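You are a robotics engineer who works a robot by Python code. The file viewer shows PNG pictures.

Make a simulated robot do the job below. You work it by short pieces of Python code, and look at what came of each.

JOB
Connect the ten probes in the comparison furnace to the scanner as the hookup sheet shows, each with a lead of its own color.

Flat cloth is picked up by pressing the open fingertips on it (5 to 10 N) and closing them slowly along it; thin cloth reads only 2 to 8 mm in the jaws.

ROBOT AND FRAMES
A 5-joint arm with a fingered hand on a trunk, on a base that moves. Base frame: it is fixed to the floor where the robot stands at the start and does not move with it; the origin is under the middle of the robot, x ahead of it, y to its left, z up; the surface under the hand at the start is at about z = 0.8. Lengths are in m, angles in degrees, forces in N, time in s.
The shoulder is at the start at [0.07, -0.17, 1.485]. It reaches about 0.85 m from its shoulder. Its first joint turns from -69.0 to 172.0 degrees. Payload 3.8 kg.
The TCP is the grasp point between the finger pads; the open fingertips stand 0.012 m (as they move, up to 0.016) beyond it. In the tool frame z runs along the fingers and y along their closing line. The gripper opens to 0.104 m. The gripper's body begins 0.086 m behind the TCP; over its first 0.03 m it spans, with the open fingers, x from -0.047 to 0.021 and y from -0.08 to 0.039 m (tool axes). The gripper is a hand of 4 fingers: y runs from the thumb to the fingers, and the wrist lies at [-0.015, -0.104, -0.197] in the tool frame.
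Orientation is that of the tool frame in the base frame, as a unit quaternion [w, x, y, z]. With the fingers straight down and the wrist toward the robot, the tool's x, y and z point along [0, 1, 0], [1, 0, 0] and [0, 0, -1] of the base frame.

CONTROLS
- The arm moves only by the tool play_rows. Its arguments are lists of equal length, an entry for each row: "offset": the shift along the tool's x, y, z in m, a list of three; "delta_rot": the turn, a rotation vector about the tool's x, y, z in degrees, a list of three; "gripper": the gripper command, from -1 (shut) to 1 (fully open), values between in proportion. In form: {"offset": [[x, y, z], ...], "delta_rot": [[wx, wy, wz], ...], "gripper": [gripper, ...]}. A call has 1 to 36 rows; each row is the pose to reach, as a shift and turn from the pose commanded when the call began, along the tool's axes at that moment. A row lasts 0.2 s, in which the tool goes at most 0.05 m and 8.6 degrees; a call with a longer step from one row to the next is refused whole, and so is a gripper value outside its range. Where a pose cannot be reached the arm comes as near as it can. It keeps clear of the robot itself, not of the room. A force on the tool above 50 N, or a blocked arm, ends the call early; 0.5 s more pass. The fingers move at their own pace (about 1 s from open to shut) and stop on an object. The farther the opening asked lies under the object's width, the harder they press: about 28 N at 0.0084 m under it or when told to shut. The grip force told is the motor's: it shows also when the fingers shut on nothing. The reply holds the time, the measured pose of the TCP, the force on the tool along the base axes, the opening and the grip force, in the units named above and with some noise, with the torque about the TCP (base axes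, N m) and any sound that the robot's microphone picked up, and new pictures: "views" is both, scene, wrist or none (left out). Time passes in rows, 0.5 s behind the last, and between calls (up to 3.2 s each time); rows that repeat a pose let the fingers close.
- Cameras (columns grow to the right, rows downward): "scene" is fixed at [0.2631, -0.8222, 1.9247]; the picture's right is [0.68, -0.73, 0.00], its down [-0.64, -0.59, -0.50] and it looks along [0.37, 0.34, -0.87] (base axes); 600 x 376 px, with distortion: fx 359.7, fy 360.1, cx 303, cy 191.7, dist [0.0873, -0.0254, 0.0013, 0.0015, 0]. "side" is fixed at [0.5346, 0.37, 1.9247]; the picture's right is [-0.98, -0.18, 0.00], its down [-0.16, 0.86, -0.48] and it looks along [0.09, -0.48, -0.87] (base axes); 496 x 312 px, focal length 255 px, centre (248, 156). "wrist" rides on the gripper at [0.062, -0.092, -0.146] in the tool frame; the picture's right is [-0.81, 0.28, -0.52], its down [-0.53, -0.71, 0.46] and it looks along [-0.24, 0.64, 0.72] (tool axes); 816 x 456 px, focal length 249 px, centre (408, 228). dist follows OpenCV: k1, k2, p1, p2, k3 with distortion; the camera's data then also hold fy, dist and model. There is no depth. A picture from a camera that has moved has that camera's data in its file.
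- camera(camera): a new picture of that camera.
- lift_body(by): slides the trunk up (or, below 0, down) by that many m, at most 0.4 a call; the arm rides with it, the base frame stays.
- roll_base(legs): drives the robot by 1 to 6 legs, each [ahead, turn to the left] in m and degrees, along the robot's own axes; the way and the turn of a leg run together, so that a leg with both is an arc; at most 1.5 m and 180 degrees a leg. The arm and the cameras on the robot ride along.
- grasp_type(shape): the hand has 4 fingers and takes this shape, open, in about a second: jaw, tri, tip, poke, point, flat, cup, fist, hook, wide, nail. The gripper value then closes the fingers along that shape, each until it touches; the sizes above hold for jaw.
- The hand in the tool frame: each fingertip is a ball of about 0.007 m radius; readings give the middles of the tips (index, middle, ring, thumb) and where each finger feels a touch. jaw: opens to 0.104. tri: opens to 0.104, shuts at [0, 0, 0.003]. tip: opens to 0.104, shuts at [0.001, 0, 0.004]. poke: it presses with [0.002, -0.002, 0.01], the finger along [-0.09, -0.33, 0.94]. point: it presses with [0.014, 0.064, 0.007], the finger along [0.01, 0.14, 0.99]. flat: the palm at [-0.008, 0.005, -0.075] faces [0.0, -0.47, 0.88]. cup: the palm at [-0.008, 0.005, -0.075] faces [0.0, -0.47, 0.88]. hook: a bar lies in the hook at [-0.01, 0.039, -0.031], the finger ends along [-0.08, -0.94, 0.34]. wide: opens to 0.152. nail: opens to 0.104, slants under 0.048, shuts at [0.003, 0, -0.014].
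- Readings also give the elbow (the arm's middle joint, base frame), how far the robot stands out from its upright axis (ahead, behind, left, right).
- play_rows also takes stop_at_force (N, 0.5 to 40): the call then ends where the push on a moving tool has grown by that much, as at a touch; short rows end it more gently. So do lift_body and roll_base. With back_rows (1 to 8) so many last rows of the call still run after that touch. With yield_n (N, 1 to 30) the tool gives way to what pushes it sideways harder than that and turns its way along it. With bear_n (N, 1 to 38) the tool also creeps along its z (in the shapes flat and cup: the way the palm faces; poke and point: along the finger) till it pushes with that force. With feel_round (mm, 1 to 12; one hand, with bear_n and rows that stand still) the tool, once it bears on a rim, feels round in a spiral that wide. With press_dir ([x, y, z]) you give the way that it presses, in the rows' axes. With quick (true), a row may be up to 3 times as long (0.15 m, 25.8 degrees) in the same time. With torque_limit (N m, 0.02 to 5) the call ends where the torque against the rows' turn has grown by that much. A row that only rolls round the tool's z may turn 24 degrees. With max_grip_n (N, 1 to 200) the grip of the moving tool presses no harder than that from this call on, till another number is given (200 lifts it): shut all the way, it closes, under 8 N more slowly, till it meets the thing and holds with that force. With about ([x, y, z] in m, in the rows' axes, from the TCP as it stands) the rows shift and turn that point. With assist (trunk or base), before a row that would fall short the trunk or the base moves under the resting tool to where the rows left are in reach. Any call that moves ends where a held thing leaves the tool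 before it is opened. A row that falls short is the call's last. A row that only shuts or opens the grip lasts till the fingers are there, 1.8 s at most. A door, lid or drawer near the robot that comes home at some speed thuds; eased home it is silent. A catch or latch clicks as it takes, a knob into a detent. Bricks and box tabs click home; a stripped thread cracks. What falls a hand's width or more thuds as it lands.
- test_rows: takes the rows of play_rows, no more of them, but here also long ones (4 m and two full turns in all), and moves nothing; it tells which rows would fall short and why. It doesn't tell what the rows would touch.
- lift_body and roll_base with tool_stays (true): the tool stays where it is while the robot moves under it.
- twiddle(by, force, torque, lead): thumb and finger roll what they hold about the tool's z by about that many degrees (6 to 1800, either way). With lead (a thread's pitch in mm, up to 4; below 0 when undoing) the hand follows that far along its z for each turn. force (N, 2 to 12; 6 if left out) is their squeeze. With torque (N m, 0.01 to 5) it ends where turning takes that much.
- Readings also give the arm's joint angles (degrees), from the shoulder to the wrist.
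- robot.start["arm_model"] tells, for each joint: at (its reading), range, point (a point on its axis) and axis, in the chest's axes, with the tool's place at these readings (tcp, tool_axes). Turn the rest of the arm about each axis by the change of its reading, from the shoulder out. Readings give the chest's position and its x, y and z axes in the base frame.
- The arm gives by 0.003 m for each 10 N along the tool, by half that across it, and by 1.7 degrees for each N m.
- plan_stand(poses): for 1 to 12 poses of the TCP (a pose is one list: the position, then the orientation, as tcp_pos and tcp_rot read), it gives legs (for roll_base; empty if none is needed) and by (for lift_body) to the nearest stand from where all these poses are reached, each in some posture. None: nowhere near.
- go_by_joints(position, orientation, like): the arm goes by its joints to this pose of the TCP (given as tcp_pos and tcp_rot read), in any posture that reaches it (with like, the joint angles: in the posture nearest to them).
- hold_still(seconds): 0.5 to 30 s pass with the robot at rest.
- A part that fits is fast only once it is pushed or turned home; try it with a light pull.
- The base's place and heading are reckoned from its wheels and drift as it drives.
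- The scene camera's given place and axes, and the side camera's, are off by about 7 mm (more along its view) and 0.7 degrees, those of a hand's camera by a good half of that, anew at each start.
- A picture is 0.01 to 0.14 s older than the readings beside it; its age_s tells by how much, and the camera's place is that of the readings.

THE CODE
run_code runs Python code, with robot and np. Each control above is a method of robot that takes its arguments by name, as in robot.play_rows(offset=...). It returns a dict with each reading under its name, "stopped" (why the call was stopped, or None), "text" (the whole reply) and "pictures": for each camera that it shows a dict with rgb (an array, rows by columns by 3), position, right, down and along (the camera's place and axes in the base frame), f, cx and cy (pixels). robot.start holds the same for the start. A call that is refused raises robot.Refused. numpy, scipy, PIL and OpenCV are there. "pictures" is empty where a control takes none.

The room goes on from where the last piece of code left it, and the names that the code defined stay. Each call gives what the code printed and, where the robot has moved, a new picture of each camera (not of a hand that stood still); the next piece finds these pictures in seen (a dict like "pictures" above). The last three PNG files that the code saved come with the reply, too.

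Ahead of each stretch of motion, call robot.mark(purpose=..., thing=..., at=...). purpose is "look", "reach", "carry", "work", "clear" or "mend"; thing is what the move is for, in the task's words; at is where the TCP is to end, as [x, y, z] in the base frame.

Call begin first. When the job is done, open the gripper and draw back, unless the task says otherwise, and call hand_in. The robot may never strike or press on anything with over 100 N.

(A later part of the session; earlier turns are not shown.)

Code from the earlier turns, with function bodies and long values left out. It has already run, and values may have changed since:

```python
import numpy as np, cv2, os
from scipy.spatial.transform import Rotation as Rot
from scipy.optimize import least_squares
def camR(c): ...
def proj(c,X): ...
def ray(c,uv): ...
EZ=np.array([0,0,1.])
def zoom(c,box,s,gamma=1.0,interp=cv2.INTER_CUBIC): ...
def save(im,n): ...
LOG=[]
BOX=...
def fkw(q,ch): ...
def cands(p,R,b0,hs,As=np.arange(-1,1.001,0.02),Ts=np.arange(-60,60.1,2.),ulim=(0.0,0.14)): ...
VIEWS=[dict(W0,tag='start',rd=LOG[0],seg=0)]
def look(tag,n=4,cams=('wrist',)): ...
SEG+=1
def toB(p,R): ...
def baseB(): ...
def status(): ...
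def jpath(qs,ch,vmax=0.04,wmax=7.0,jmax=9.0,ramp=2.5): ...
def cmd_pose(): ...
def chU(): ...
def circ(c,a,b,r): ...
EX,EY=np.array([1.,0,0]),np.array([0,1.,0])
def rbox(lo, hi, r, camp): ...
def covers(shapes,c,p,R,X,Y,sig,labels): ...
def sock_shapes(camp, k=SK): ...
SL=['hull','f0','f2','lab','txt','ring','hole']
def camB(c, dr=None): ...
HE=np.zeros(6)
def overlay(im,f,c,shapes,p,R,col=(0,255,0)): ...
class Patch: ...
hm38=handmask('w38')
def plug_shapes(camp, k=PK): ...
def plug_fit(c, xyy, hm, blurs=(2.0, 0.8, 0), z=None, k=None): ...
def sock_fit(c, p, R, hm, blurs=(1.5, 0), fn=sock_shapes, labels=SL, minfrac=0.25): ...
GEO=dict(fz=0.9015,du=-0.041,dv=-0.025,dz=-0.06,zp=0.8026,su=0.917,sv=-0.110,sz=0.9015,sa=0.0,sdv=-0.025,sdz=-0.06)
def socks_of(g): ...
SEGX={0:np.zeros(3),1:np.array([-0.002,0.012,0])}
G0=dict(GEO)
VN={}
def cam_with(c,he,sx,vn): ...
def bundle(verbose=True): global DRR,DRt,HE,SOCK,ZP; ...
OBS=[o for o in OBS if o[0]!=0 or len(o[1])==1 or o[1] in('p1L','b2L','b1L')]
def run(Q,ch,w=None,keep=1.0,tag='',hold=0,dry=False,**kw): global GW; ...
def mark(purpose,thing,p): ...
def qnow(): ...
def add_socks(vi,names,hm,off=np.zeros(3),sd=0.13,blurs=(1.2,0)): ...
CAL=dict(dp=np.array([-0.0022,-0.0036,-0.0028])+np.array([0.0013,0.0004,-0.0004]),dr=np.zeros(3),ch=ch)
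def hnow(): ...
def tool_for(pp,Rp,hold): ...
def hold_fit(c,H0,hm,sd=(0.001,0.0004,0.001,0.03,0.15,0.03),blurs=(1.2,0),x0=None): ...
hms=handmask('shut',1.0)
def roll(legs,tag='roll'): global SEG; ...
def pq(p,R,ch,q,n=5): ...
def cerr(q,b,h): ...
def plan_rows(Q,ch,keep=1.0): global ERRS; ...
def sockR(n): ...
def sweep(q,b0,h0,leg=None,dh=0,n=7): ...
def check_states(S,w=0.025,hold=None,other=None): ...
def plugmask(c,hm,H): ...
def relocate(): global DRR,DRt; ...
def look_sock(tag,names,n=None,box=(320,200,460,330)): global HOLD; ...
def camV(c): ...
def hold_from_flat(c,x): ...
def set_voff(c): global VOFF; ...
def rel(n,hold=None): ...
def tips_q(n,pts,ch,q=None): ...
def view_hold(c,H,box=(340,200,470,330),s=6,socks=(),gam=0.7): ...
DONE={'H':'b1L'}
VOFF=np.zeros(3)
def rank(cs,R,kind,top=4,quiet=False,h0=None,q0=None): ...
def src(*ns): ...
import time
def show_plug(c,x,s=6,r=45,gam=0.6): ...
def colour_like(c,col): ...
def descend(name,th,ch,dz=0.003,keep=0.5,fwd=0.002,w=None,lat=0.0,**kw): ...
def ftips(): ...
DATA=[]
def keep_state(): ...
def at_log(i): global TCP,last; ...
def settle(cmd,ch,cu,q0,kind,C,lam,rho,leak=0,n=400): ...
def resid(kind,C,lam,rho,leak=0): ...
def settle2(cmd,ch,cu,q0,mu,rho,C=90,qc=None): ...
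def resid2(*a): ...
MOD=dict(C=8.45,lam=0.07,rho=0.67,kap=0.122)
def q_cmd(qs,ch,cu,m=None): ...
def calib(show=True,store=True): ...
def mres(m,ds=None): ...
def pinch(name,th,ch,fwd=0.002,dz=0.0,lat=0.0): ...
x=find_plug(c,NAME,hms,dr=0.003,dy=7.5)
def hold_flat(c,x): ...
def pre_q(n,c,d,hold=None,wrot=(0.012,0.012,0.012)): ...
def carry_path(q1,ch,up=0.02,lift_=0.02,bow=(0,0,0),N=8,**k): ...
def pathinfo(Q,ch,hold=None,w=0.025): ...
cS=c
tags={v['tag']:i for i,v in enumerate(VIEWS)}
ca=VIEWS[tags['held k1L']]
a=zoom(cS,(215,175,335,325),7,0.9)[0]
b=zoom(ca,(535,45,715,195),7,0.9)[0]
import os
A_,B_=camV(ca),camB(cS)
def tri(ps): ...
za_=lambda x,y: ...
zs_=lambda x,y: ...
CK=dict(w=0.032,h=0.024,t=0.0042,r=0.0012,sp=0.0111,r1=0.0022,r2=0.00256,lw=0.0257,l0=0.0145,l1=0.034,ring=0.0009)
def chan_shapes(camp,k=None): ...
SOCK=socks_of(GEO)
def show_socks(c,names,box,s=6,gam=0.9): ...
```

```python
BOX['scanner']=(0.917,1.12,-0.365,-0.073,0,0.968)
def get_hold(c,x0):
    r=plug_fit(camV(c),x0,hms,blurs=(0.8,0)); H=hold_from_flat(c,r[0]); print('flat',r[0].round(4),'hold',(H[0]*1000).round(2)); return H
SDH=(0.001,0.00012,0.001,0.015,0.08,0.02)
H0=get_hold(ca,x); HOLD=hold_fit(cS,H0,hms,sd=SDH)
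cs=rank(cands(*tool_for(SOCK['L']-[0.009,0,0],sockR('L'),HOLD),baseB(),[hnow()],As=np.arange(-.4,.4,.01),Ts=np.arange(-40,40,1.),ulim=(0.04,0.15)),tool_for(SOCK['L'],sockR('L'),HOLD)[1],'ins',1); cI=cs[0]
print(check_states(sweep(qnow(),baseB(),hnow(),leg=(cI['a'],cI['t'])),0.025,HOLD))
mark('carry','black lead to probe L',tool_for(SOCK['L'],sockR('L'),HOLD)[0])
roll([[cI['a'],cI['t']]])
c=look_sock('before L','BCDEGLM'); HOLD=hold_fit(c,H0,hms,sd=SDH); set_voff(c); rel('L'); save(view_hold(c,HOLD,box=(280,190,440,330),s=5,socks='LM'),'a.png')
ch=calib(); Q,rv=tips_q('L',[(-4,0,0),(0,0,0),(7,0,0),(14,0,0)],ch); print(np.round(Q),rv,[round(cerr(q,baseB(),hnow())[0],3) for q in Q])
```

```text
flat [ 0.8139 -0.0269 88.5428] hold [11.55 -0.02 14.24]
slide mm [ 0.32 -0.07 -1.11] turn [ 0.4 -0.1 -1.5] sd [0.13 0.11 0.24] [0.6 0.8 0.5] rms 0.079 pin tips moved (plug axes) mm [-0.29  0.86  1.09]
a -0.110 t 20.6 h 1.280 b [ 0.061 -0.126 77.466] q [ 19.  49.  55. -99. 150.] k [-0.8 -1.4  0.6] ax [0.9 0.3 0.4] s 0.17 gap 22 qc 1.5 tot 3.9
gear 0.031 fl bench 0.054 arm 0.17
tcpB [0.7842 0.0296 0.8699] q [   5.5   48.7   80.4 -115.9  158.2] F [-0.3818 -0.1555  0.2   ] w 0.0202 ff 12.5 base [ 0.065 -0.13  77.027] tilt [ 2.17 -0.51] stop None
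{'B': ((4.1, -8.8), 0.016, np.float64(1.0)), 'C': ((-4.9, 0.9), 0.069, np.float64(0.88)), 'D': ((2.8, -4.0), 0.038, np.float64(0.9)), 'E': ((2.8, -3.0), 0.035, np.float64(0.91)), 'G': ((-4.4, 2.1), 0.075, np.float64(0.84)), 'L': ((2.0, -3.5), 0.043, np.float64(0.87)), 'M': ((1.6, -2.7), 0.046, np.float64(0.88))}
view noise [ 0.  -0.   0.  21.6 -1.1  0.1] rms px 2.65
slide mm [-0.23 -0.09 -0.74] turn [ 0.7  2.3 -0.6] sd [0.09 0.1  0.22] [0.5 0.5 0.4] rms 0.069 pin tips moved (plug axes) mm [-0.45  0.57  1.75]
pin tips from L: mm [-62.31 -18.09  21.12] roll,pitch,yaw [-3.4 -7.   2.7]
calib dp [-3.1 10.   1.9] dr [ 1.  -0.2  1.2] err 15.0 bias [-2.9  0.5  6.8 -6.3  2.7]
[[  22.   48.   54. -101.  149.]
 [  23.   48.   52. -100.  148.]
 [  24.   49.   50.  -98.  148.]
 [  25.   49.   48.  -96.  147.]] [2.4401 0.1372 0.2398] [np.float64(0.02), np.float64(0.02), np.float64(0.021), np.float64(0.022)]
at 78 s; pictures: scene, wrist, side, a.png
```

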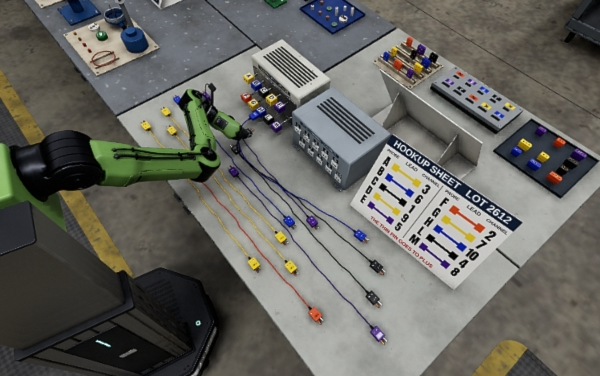

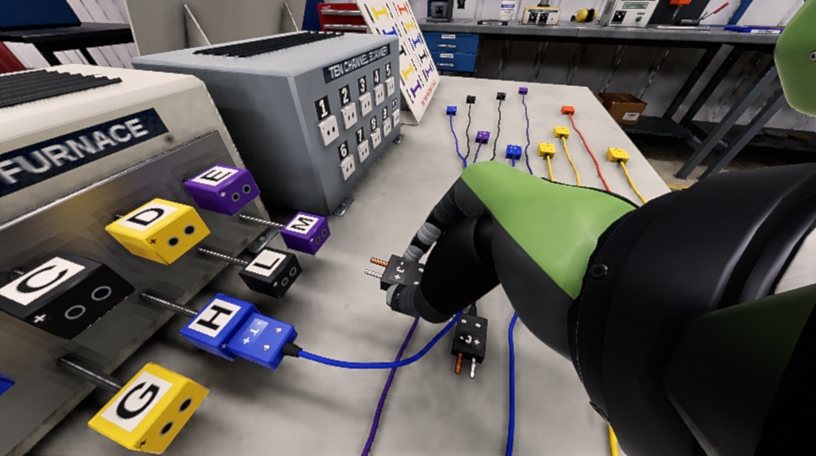

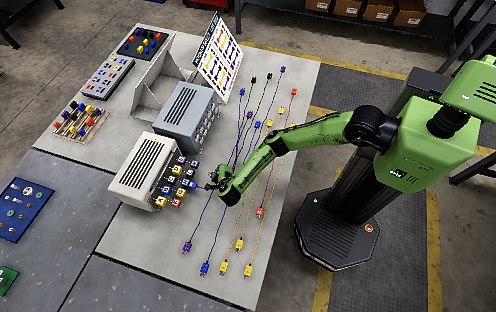

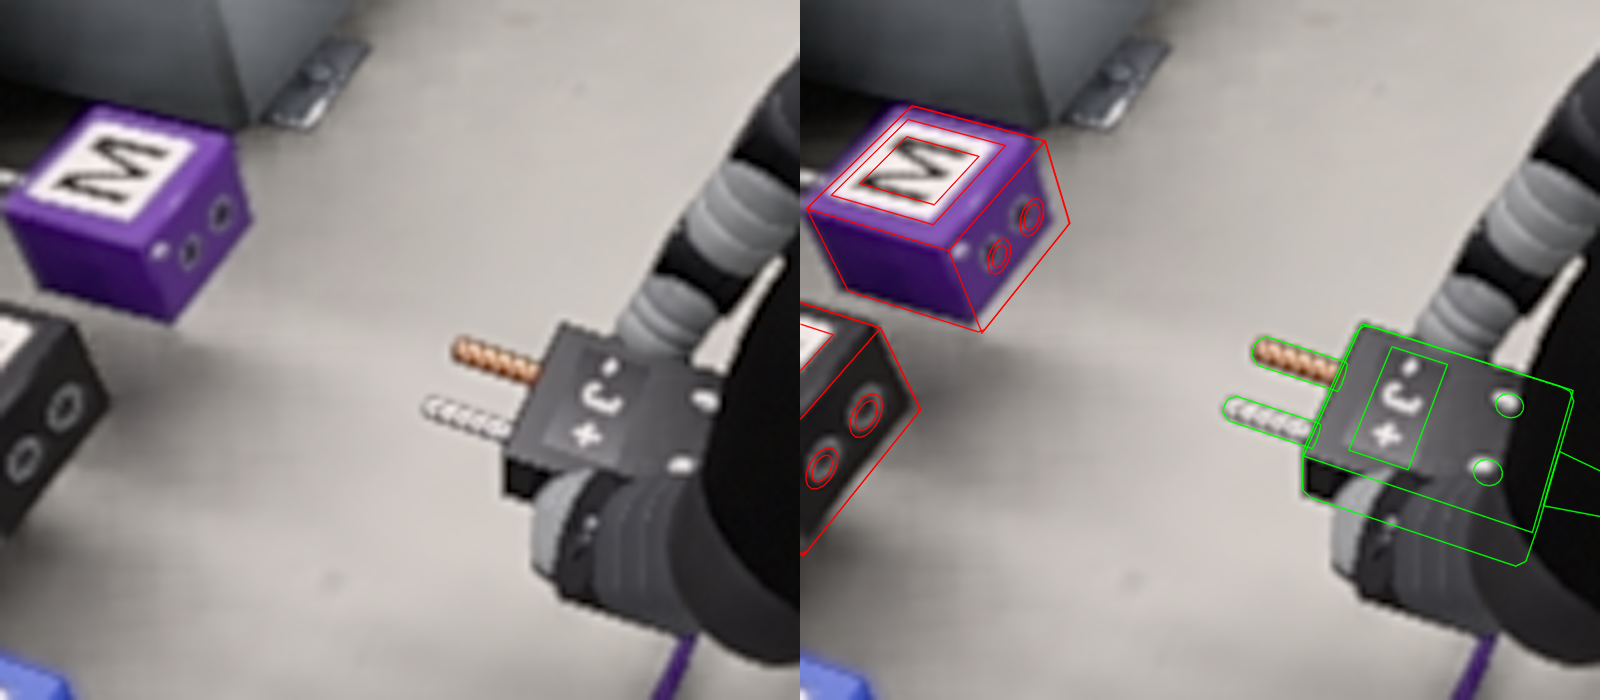

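```python
PLx=['phull','pf0','pf2','pscr','pboot']
def shp(n):
    base=sock_shapes if n.isalpha() else chan_shapes
    if n not in DONE: return base,SL
    def fn(camp):
        s=[(l if l in('txt','cord') else 'p'+l,P) for l,P in plug_shapes(camp) if l not in('ag','cu','cord')]; b=[x for x in base(camp) if x[0] not in('ring','hole')]
        return b+s if camp[0]<0 else s+b
    return fn,SL+PLx
def vis_socks(cb,hm,dmax=0.42):
    out=[]
    for n,p in SOCK.items():
        Y=camR(cb)@(p-cb['position'])
        if Y[2]<0.05 or np.linalg.norm(Y)>dmax or p[0]-cb['position'][0]<0.02: continue
        uv=proj(cb,p+np.array([[0,.016,.012],[0,-.016,.012],[0,.016,-.012],[0,-.016,-.012],[0,0,0],[0.01*n.isalpha(),0,.012 if n.isalpha() else .03]]))
        if (uv<3).any() or (uv>[812,452]).any(): continue
        if hm[uv[:,1].astype(int),uv[:,0].astype(int)].sum()>=4: out.append((np.linalg.norm(Y),n))
    return [n for d,n in sorted(out)]
def solve_seg(seg):
    vs=sorted({o[0] for o in OBS if VIEWS[o[0]]['seg']==seg and o[1] in SOCK}); byv={v:[o for o in OBS if o[0]==v and o[1] in SOCK] for v in vs}; prev=SEGX[seg-1]
    def f(x):
        r=[(x[:3]-prev)/[0.02,0.02,1.5]]
        for i,v in enumerate(vs):
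            vn=x[3+6*i:9+6*i]; e=proj(cam_with(VIEWS[v],HE,x[:3],vn),np.array([SOCK[o[1]] for o in byv[v]]))-np.array([o[2] for o in byv[v]])
            r+=[(e/np.array([o[3] for o in byv[v]])[:,None]).ravel(),vn/np.r_[[0.0005]*3,[0.0012]*3]]
        return np.concatenate(r)
    s=least_squares(f,np.r_[SEGX[seg],np.zeros(6*len(vs))],x_scale='jac',loss='soft_l1',f_scale=2.0); SEGX[seg]=s.x[:3].copy()
    for i,v in enumerate(vs): VN[v]=s.x[3+6*i:9+6*i].copy()
    relocate()
def locate(c,hm,search=None,skip='',nmax=9):
    vi=[i for i,v in enumerate(VIEWS) if v is c][0]; OBS[:]=[o for o in OBS if o[0]!=vi]; VN[vi]=np.zeros(6)
    if search is None: search=not any(VIEWS[o[0]]['seg']==SEG for o in OBS)
    if search: SEGX[SEG]=SEGX[SEG-1].copy(); relocate()
    cb=camB(c); names=[n for n in vis_socks(cb,hm) if n not in skip][:nmax]; d=np.zeros(3); s0=SEGX[SEG].copy()
    if len(names)<2: print('too few sockets',names); return False
    if search:
        Ps=[(n,Patch(cb,*shp(n),SOCK[n],sockR(n),hm,margin=int(0.012/np.linalg.norm(SOCK[n]-cb['position'])*250)+2,blur=1.2,drop=())) for n in names[:5]]; Ps=[(n,P) for n,P in Ps if P.ok and P.frac>0.5]
        SHP={n:P.fn(sockR(n).T@(cb['position']-SOCK[n])) for n,P in Ps}
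        def cost(d):
            s=0
            for n,P in Ps:
                m=P.m[::3,::3]>0; G=covers(SHP[n],cb,SOCK[n]+d,sockR(n),P.X[::3,::3][m],P.Y[::3,::3][m],1.5,P.labels); I=P.I[::3,::3][m]
                co=np.linalg.solve(G.T@G+0.01*np.eye(G.shape[1]),G.T@I); s+=((I-G@co)**2).sum()/((I-I.mean(0))**2).sum()
            return s
        g=np.arange(-.012,.0121,.004); d=min([np.array([a,b,0]) for a in g for b in g],key=cost); g=np.arange(-.002,.0021,.001); d=min([d+np.array([a,b,0]) for a in g for b in g],key=cost)
    for it in range(2):
        cv_=cb if it==0 else camV(c); OBS[:]=[o for o in OBS if o[0]!=vi]
        for n in names:
            fn,lb=shp(n); r=sock_fit(cv_,SOCK[n]+(d if it==0 else 0),sockR(n),hm,blurs=(1.2,0) if it==0 else (0,),fn=fn,labels=lb)
            if r: OBS.append((vi,n,r[0],(0.13 if r[3]>0.55 else 0.26)*(2 if n in DONE else 1)))
        solve_seg(SEG)
    E={o[1]:np.linalg.norm(proj(camV(c),SOCK[o[1]])-o[2]) for o in OBS if o[0]==vi}; bad=[n for n in E if E[n]>0.6]
    if bad: OBS[:]=[o for o in OBS if not(o[0]==vi and o[1] in bad)]; solve_seg(SEG)
    print('located: shift',((SEGX[SEG]-s0)*[1000,1000,1]).round(1),'view',(VN[vi]*1000).round(1),'px',{n:round(float(e),2) for n,e in E.items()}); return True
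OBS[:]=[o for o in OBS if o[0]!=len(VIEWS)-1]; VN[len(VIEWS)-1]=np.zeros(6); SEGX[SEG]=SEGX[SEG-1].copy(); bundle(False); relocate()
t0=time.time(); locate(c,plugmask(c,hms,HOLD)); print(time.time()-t0)
H0=get_hold(ca,x); HOLD=hold_fit(c,H0,hms,sd=SDH); set_voff(c); rel('L'); status()
save(np.hstack([show_socks(c,'DEHLM',(90,150,450,380),4),view_hold(c,HOLD,box=(350,230,442,322),s=5)[:,460:].repeat(2,0)[:920,:460][::2].repeat(2,0)]),'a.png')
```

```text
located: shift [0.1 2.9 0.3] view [ 0.   0.  -0.9 -0.1 -0.1  0. ] px {'C': 0.05, 'D': 0.55, 'H': 0.36, 'E': 0.12, 'L': 0.22, 'M': 0.14, '1': 0.06, '2': 0.2, '6': 0.04}
19.607261180877686
flat [ 0.8139 -0.0269 88.5428] hold [11.55 -0.02 14.24]
slide mm [ 0.16 -0.09 -0.82] turn [ 0.7  2.3 -0.8] sd [0.09 0.1  0.22] [0.5 0.5 0.4] rms 0.069 pin tips moved (plug axes) mm [-0.15  0.64  2.01]
pin tips from L: mm [-64.63 -12.96  22.57] roll,pitch,yaw [-3.7 -6.9  0.3]
tcpB [0.7842 0.032  0.8699] q [   5.5   48.7   80.4 -115.9  158.2] F [-0.3812 -0.1572  0.2   ] w 0.0202 ff 12.5 base [ 0.066 -0.13  77.279] tilt [ 2.18 -0.5 ] stop None
at 78 s; pictures: a.png
```

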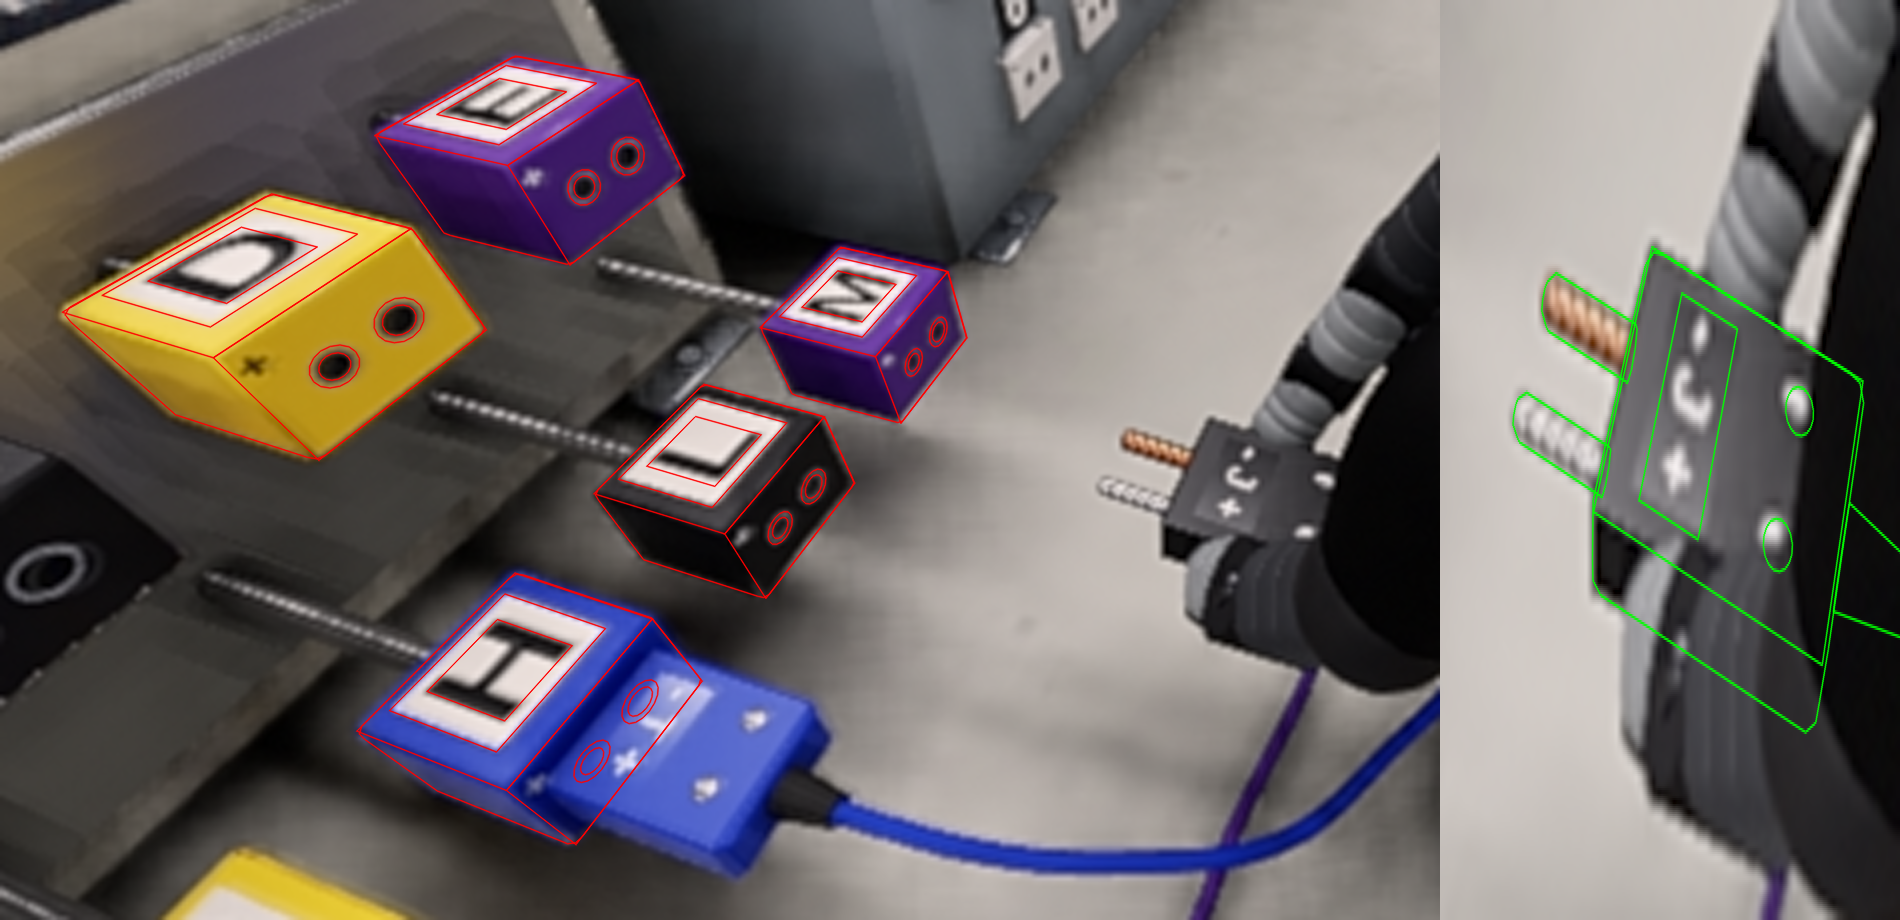

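```python
def refit_mod():
    f=lambda x:dict(C=x[0],lam=np.exp(x[1]),rho=np.exp(x[2]),kap=np.exp(x[3]))
    s=least_squares(lambda x:mres(f(x)).ravel(),[MOD['C'],np.log(MOD['lam']),np.log(MOD['rho']),np.log(MOD['kap'])],diff_step=1e-3,max_nfev=20,loss='soft_l1',f_scale=2); MOD.update(f(s.x))
    print({k:round(float(v),3) for k,v in MOD.items()}); print([(d['tag'],r[:3].round(1).tolist()) for d,r in zip(DATA,s.fun.reshape(-1,6))][-14:])
refit_mod()
def ymid():
    ys=[]
    for l in LOG[::-1]:
        if l['tag'].startswith('pinch'): break
        ft=np.array(l['fingertips']); ys.append((ft[0,1]+ft[3,1])/2)
        t=[x for x in l['text'].split('\n') if x.startswith('touch')]
        if t:
            T=eval(t[0][6:].replace('-,','None,').replace('-]','None]'))
            if T[0] and T[3]: ys.append((T[0][1]+T[3][1])/2)
    return (np.array(ys)*1000).round(1)
print(ymid())
SDH=(0.001,0.0003,0.001,0.015,0.08,0.02); HOLD=hold_fit(c,H0,hms,sd=SDH); set_voff(c)
def approach(n,ch,end=(-7,0,0.5),keep=0.7):
    tp,_=rel(n); end=np.array(end,float); pts=[end+(tp-end)*[a,b,b] for a,b in((0.6,0.45),(0.25,0.1))]+[end] if tp[0]<-30 else [end]
    Q,rv=tips_q(n,pts,ch); Q=jpath([qnow()]+Q,ch,vmax=0.014,wmax=5,jmax=6,ramp=2.0); print('end turn',rv.round(1))
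    return run(Q,ch,keep=keep,tag='line up '+n)
def see(n,box=(335,220,445,320),s=7):
    global HOLD,c
    c=look('at '+n,6); locate(c,plugmask(c,hms,HOLD),nmax=7); HOLD=hold_fit(c,H0,hms if OPT=='L' else hms,sd=SDH); set_voff(c); rel(n); save(view_hold(c,HOLD,box=box,s=s,socks=[n]),'a.png')
OPT='L'
ch=calib(); approach('L',ch); print(ERRS); see('L'); print(ymid()); ch=calib()
```

```text
{'C': 7.925, 'lam': 0.0, 'rho': 7560.05, 'kap': 0.155}
[('down to k1L', [-2.6, 2.8, -1.2]), ('hover', [-0.4, 0.3, -0.7]), ('let go', [0.3, -2.3, -3.5]), ('trunk', [0.7, 0.7, -1.5]), ('swing', [2.2, 1.4, 0.0]), ('roll', [-2.6, 6.0, 1.0])]
[-1.9 -0.9 -1.4 -0.9]
slide mm [ 0.22 -0.26 -1.08] turn [ 0.8  2.3 -0.6] sd [0.12 0.18 0.33] [0.5 0.5 0.4] rms 0.069 pin tips moved (plug axes) mm [-0.23  0.76  2.23]
calib dp [-2.1  7.   0.5] dr [ 0.6 -0.1  0.9] err 15.0 bias [-2.9  0.5  6.8 -6.3  2.7]
pin tips from L: mm [-64.73 -12.82  22.77] roll,pitch,yaw [-3.5 -6.8  0.2]
end turn [-0.4 -0.  -0. ]
[line up L] 7 rows; miss mm [-1.8 -3.1 -3. ] deg [-0.71  0.31 -0.12]
tcpB [0.8406 0.0417 0.8483] q [  18.9   48.4   57.3 -102.7  147.6] F [-0.4801 -0.1718  0.1   ] w 0.0188 ff 12.2 base [ 0.066 -0.13  77.279] tilt [ 2.19 -0.48] stop None
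['touch: [[-0.0002, 0.0131, 0.0041], -, -, [0.0007, -0.0128, 0.0023]]']
[15, 14, 14, 14, 15, 15, 15]
located: shift [-0.4 -0.5 -0. ] view [-0.3 -0.4 -0.3 -1.3 -0.5 -0.2] px {'C': 0.07, 'D': 0.54, 'H': 0.3, 'E': 0.18, 'L': 0.15, 'M': 0.07, '1': 0.17}
slide mm [ 0.61 -0.05 -1.45] turn [ 1.   0.5 -1. ] sd [0.13 0.2  0.35] [0.6 0.8 0.5] rms 0.078 pin tips moved (plug axes) mm [-0.18  0.82  1.82]
pin tips from L: mm [-9.32 -4.27 -2.3 ] roll,pitch,yaw [-1.2  2.1  0.3]
[-0.3  0.1 -1.9 -0.9 -1.4 -0.9]
calib dp [0.7 5.  0.2] dr [ 0.8 -0.1  0.3] err 17.2 bias [-3.7  0.   8.2 -7.8  2.9]
at 80 s; pictures: scene, wrist, side, a.png
```

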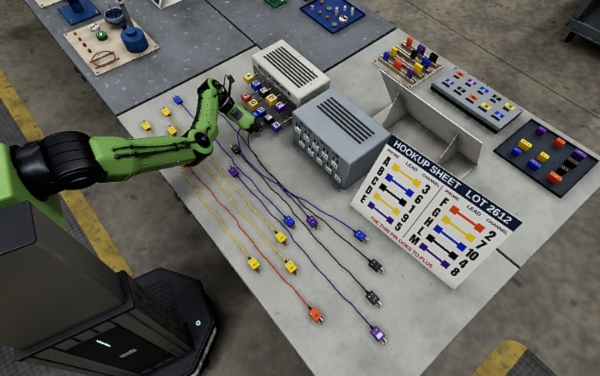

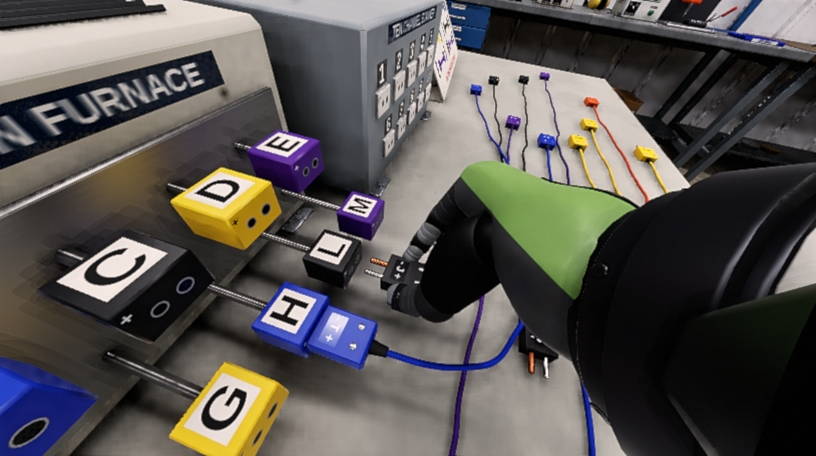

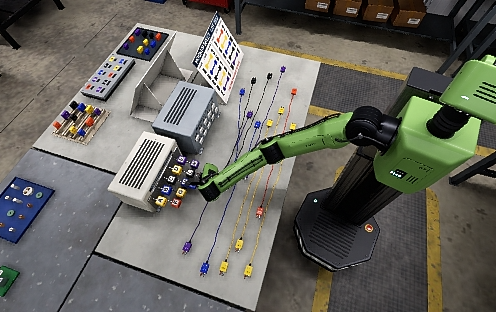

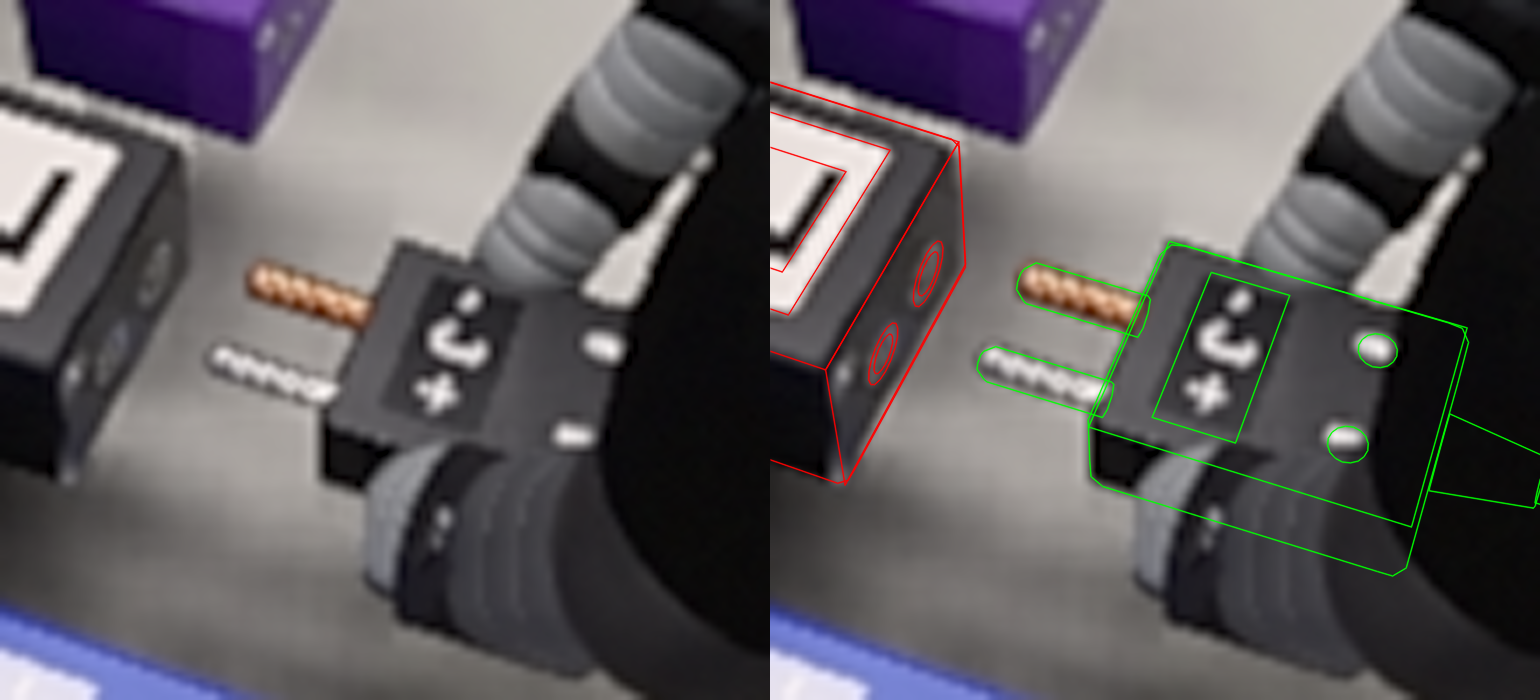

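```python
def refit_mod(show=12):
    f=lambda x:dict(C=x[0],lam=np.exp(x[1]),rho=np.exp(x[2]),kap=np.exp(x[3])); x0=np.array([8.5,np.log(.07),np.log(.7),np.log(.12)]); ds=[d for d in DATA if d['tag'] not in('roll','trunk','hover')]
    s=least_squares(lambda x:np.r_[mres(f(x),ds).ravel(),(x-x0)/[0.4,0.6,0.4,0.6]],x0,diff_step=1e-3,max_nfev=15,loss='soft_l1',f_scale=2); MOD.update(f(s.x))
    print({k:round(float(v),3) for k,v in MOD.items()}); print([(d['tag'],r[:3].round(1).tolist()) for d,r in zip(DATA if 0 else ds,s.fun[:-4].reshape(-1,6))][-show:])
refit_mod(); ch=calib()
def nudge(n,ch,end=(-2.5,0,0)):
    q0=qnow(); Q,rv=tips_q(n,[end],ch); print('end turn',rv.round(1)); return run([q0+(Q[0]-q0)*s for s in(0.45,0.85,1)],ch,tag='nudge '+n)
nudge('L',ch); see('L'); ch=calib()
```

```text
{'C': 8.266, 'lam': 0.038, 'rho': 0.696, 'kap': 0.127}
[('down to k1L', [-3.1, 2.5, -0.5]), ('let go', [-0.4, -2.6, -2.8]), ('swing', [2.3, 3.6, 0.8]), ('line up L', [-0.3, 1.8, 0.1])]
calib dp [-0.5  1.5  0.2] dr [ 0.3 -0.1 -0. ] err 17.2 bias [-3.7  0.   8.2 -7.8  2.9]
end turn [0.7 0.1 0.1]
[nudge L] 3 rows; miss mm [ 0.1 -1.4 -1.1] deg [ 0.03 -0.07 -0.1 ]
tcpB [0.8469 0.044  0.8484] q [  19.    48.5   56.9 -100.5  149.9] F [-0.3812 -0.1572  0.5   ] w 0.0188 ff 12.9 base [ 0.065 -0.131 77.274] tilt [ 2.19 -0.47] stop None
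['touch: [[0.0001, 0.0127, 0.0043], -, -, [0.0008, -0.0127, 0.0027]]']
located: shift [ 0.1  0.1 -0. ] view [ 0.2  0.2 -0.3  0.2 -0.7 -1. ] px {'C': 0.07, 'D': 0.71, 'H': 0.28, 'E': 0.13, 'L': 0.21, 'M': 0.09, '1': 0.09}
slide mm [ 0.75  0.11 -1.21] turn [ 0.9 -1.5 -0.7] sd [0.15 0.21 0.36] [0.6 0.9 0.5] rms 0.086 pin tips moved (plug axes) mm [-0.05  0.48  0.64]
pin tips from L: mm [-1.82 -0.88 -2.47] roll,pitch,yaw [ 0.7  2.  -0.5]
calib dp [-0.7  2.3  1.5] dr [ 0.2 -0.   0.1] err 20.0 bias [-4.   0.   7.9 -7.7  3.1]
at 81 s; pictures: scene, wrist, side, a.png
```

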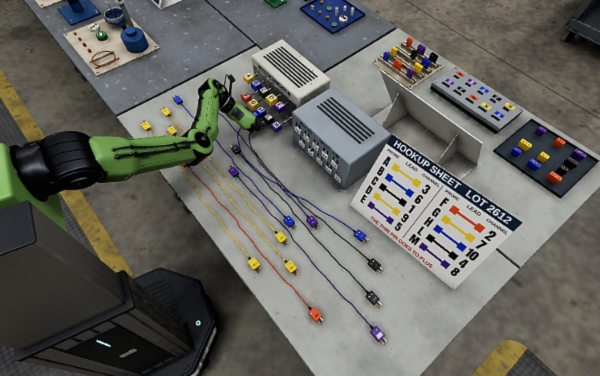

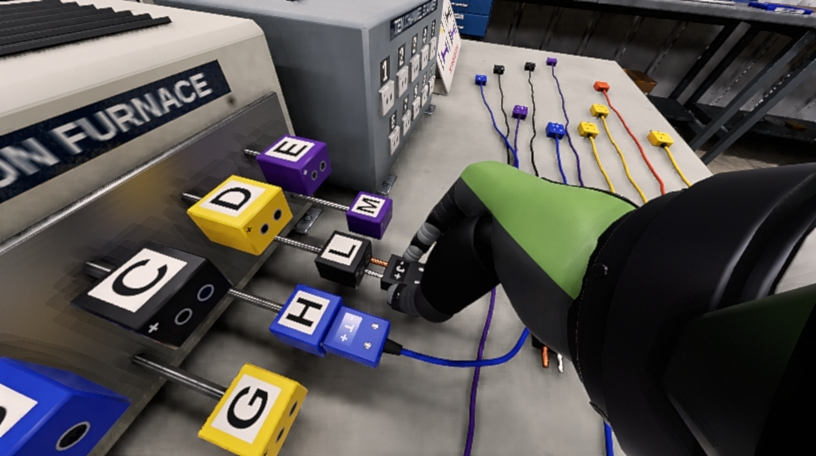

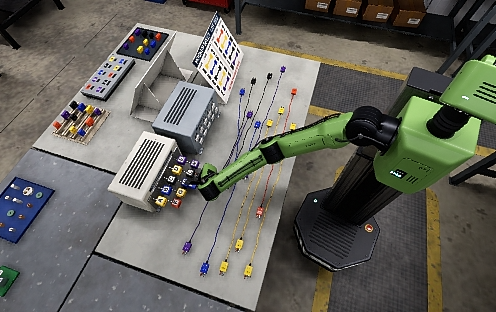

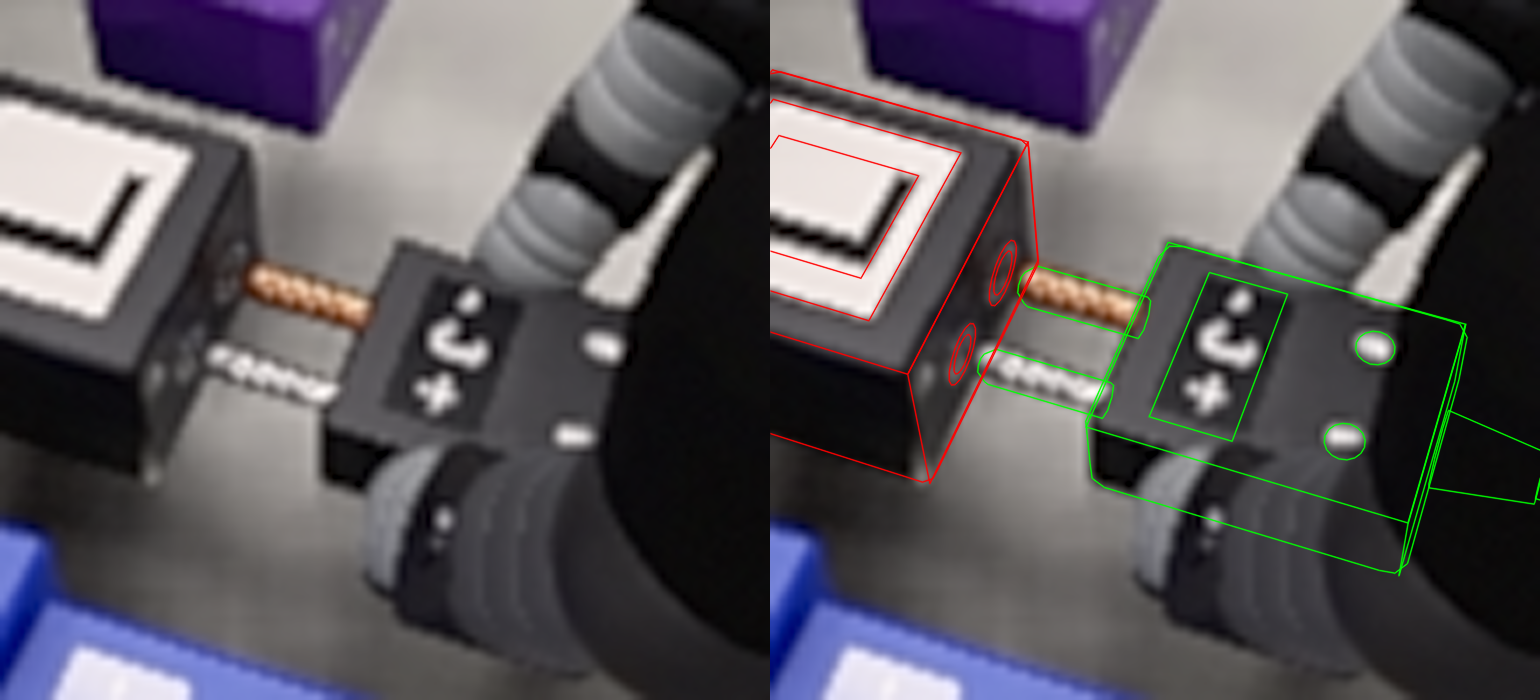

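```python
cPre=VIEWS[[i for i,v in enumerate(VIEWS) if v['tag']=='at L'][0]]
HOLD=hold_fit(cPre,H0,hms,sd=SDH); set_voff(c); rel('L')
def push(n,ch,pts,F,tag):
    Q,rv=tips_q(n,pts,ch); r=run(Q,ch,tag=tag+' '+n,stop_at_force=F); rel(n); return r
mark('work','push black plug into probe L',tool_for(SOCK['L'],sockR('L'),HOLD)[0])
push('L',ch,[(-2,0,0.1),(-1,0,0.2),(0.5,0.1,0.2),(2,0.2,0.3),(4,0.3,0.3),(6,0.3,0.3),(8,0.3,0.3)],9,'enter')
c=look('in L',4); save(view_hold(c,HOLD,box=(335,220,445,320),s=7),'a.png') if VN.setdefault(len(VIEWS)-1,np.zeros(6)) is not None else 0
```

```text
slide mm [ 0.61 -0.05 -1.45] turn [ 1.   0.5 -1. ] sd [0.13 0.2  0.35] [0.6 0.8 0.5] rms 0.078 pin tips moved (plug axes) mm [-0.18  0.82  1.82]
pin tips from L: mm [-1.93 -0.54 -1.29] roll,pitch,yaw [ 0.7 -0.  -0.1]
[enter L] 7 rows; miss mm [-1.1  0.9  1.1] deg [-0.03  0.35 -0.16]
tcpB [0.8559 0.0456 0.8512] q [ 20.9  48.8  53.9 -98.5 148.4] F [-4.414   0.4656 -0.4   ] w 0.0185 ff 27.6 base [ 0.065 -0.13  77.227] tilt [ 2.15 -0.48] stop None
['touch: [[0.0004, 0.0135, 0.0041], -, -, [-0.0006, -0.0126, 0.0032]]']
pin tips from L: mm [6.9  1.05 1.26] roll,pitch,yaw [ 1.4  0.5 -0. ]
at 83 s; pictures: scene, wrist, side, a.png
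```

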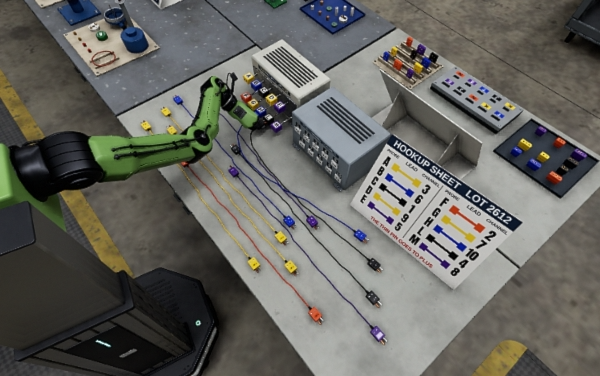

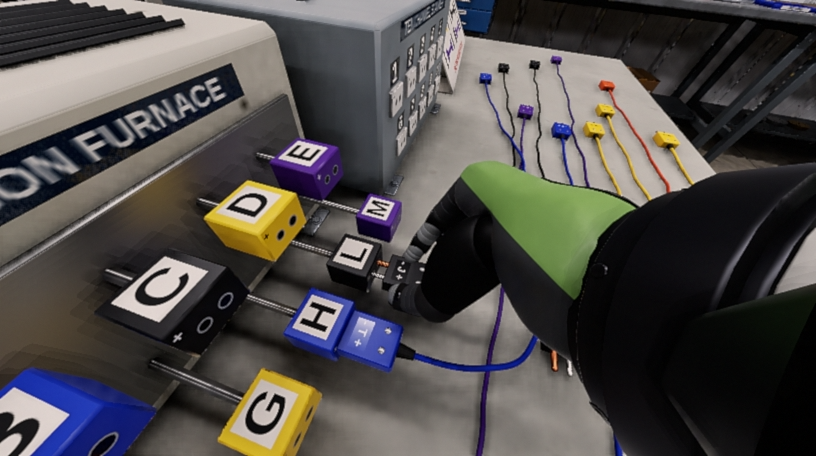

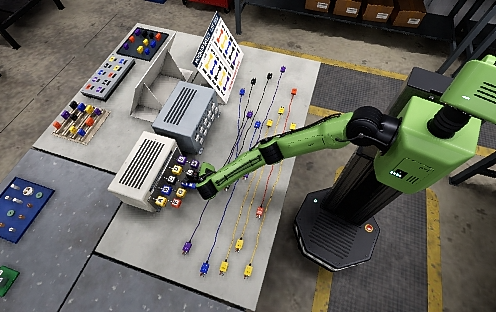

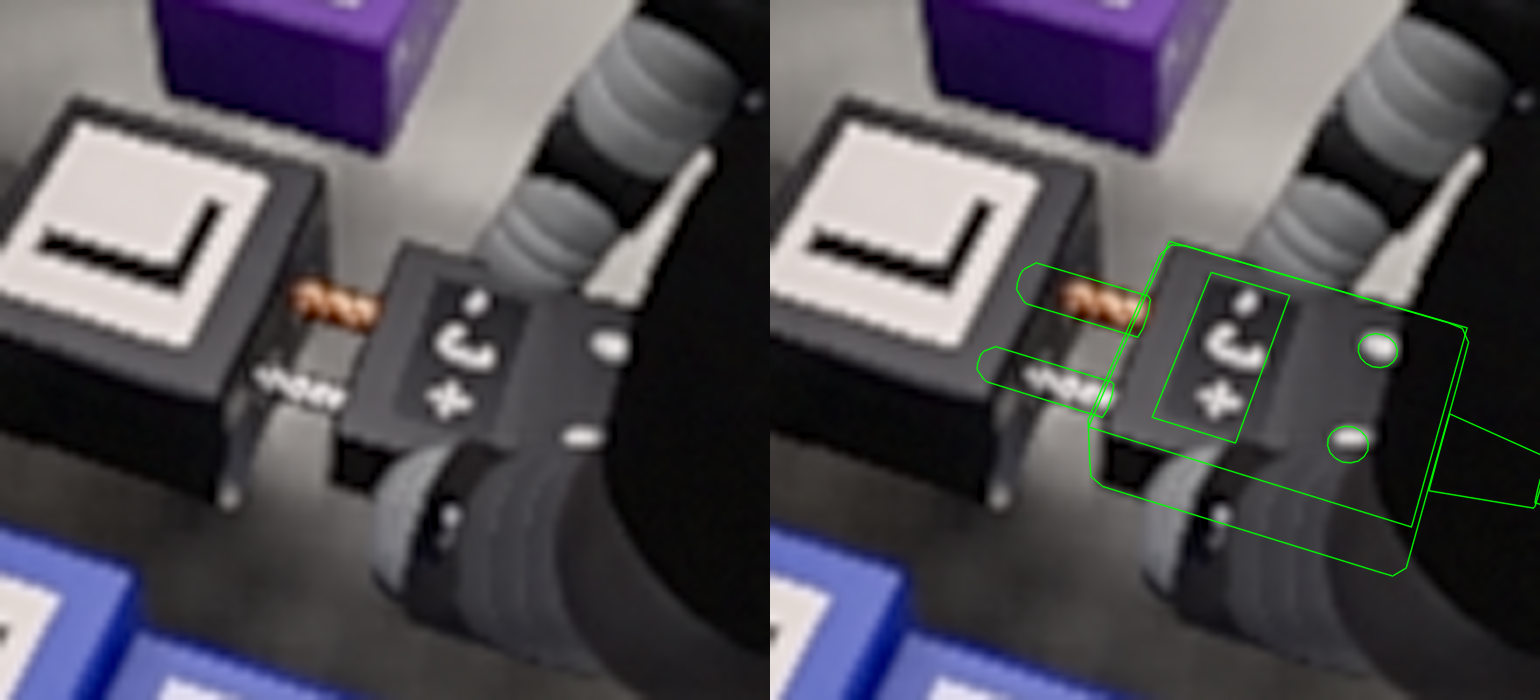

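```python
r=push('L',ch,[(10.5,-.2,-.3),(13.5,-.4,-.8),(16.5,-.5,-1.2),(19.5,-.5,-1.5),(22,-.5,-1.7),(23.5,-.5,-1.8)],18,'home')
c=look('home L',4); save(zoom(c,(320,215,450,320),7,0.7)[0],'a.png')
```

```text
[home L] 6 rows; miss mm [-8.5  1.3  1.9] deg [-0.48  0.53 -0.57]
tcpB [0.864  0.045  0.8499] q [ 23.1  48.9  49.9 -95.7 147.6] F [-9.1368  0.2797  9.8   ] w 0.0182 ff 27.4 base [ 0.065 -0.13  77.227] tilt [ 2.   -0.48] stop stopped in row 6: the force on the tool changed by as much as was asked; the commanded pose now lies on the row's line, as far along as the tool got
['touch: [[0.0007, 0.0116, 0.0041], -, -, [-0.0028, -0.0131, 0.0016]]', "stopped in row 6: the force on the tool changed by as much as was asked; the commanded pose now lies on the row's line, as far along as the tool got"]
pin tips from L: mm [14.93  0.43 -0.14] roll,pitch,yaw [ 2.5  0.7 -0.3]
at 85 s; pictures: scene, wrist, side, a.png
```

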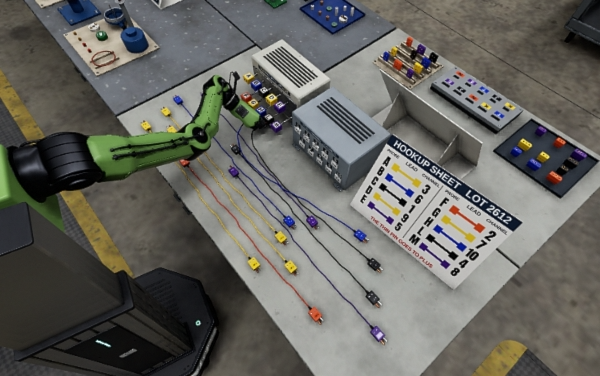

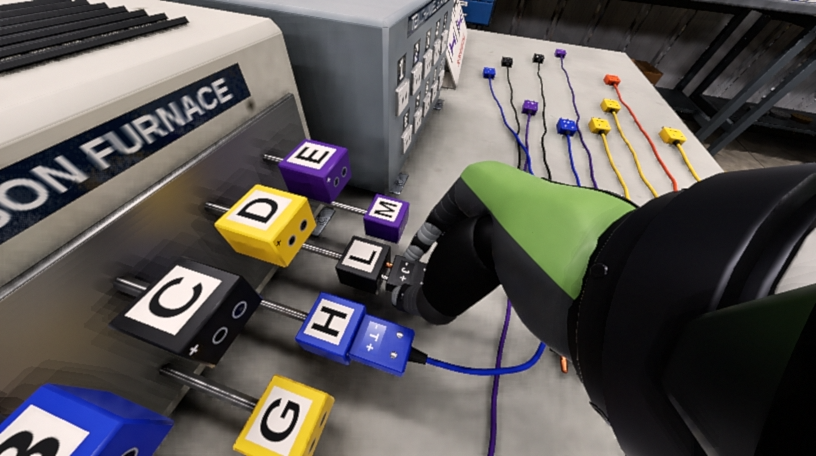

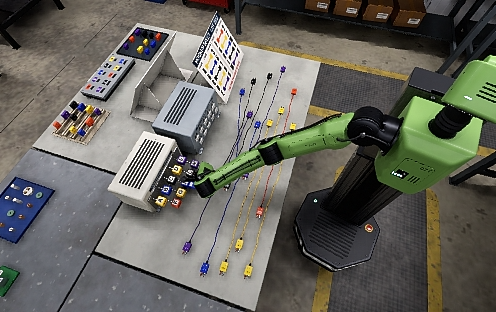

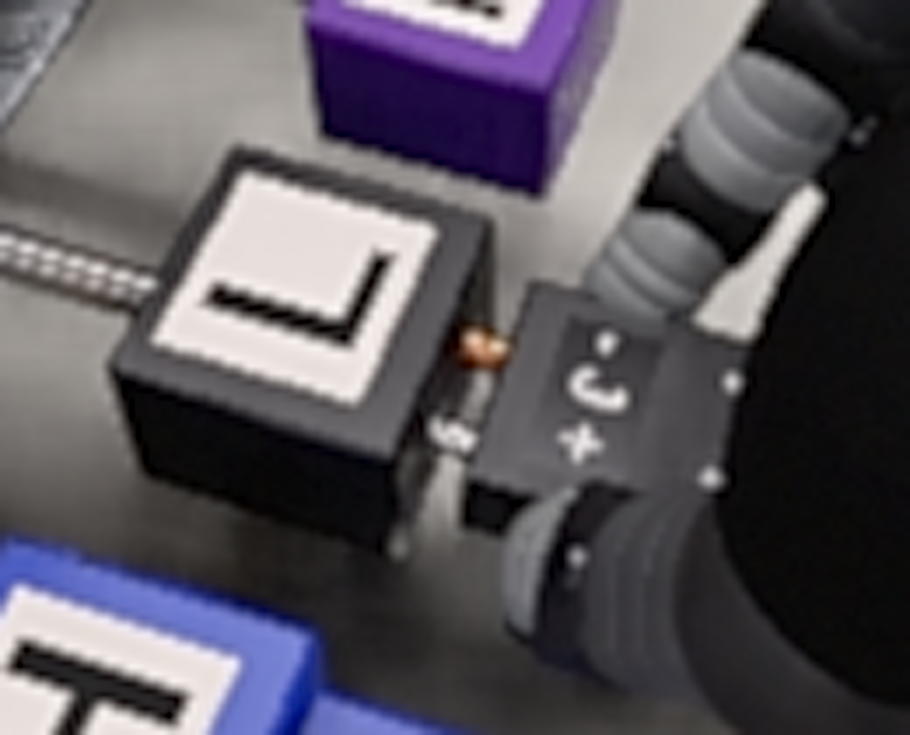

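```python
def cmd_tips(n):
    # where the commanded pose would put the pin tips in free air
    cp_=toB(*cmd_pose()); cu=chU(); ch=CAL['ch']; q=qnow(); tgt=pq(cp_[0]-CAL['dp'],Rot.from_rotvec(-CAL['dr']).as_matrix()@cp_[1],cu,q,8)
    for i in range(5): q=q+(tgt-q_cmd(q,ch,cu))
    p,R=fkw(q,ch)[2:]; return (sockR(n).T@(p+R@(HOLD[0]+HOLD[1]@[0.0145,0,0])+VOFF-SOCK[n])*1000).round(1)
t=cmd_tips('L'); print(t)
r=push('L',ch,[(min(t[0],19),0.2,0.8),(20.5,0.3,0.8),(22,0.3,0.8),(23.5,0.3,0.8)],22,'home')
c=look('home L',4); save(zoom(c,(320,215,450,320),7,0.7)[0],'a.png')
```

```text
[16.5 -1.8 -6.2]
[home L] 4 rows; miss mm [-4.7  0.3  1.4] deg [ 0.11  0.52 -0.62]
tcpB [0.8678 0.0449 0.852 ] q [ 23.9  49.1  49.1 -95.2 147.3] F [-18.4425  -3.8111   0.    ] w 0.0184 ff 27.3 base [ 0.065 -0.13  77.227] tilt [ 2.01 -0.5 ] stop None
['touch: [[-0.0002, 0.0138, 0.0048], -, -, [-0.0062, -0.0109, 0.0011]]']
pin tips from L: mm [18.75  0.29  1.96] roll,pitch,yaw [ 3.   0.7 -0.3]
at 86 s; pictures: scene, wrist, side, a.png
```

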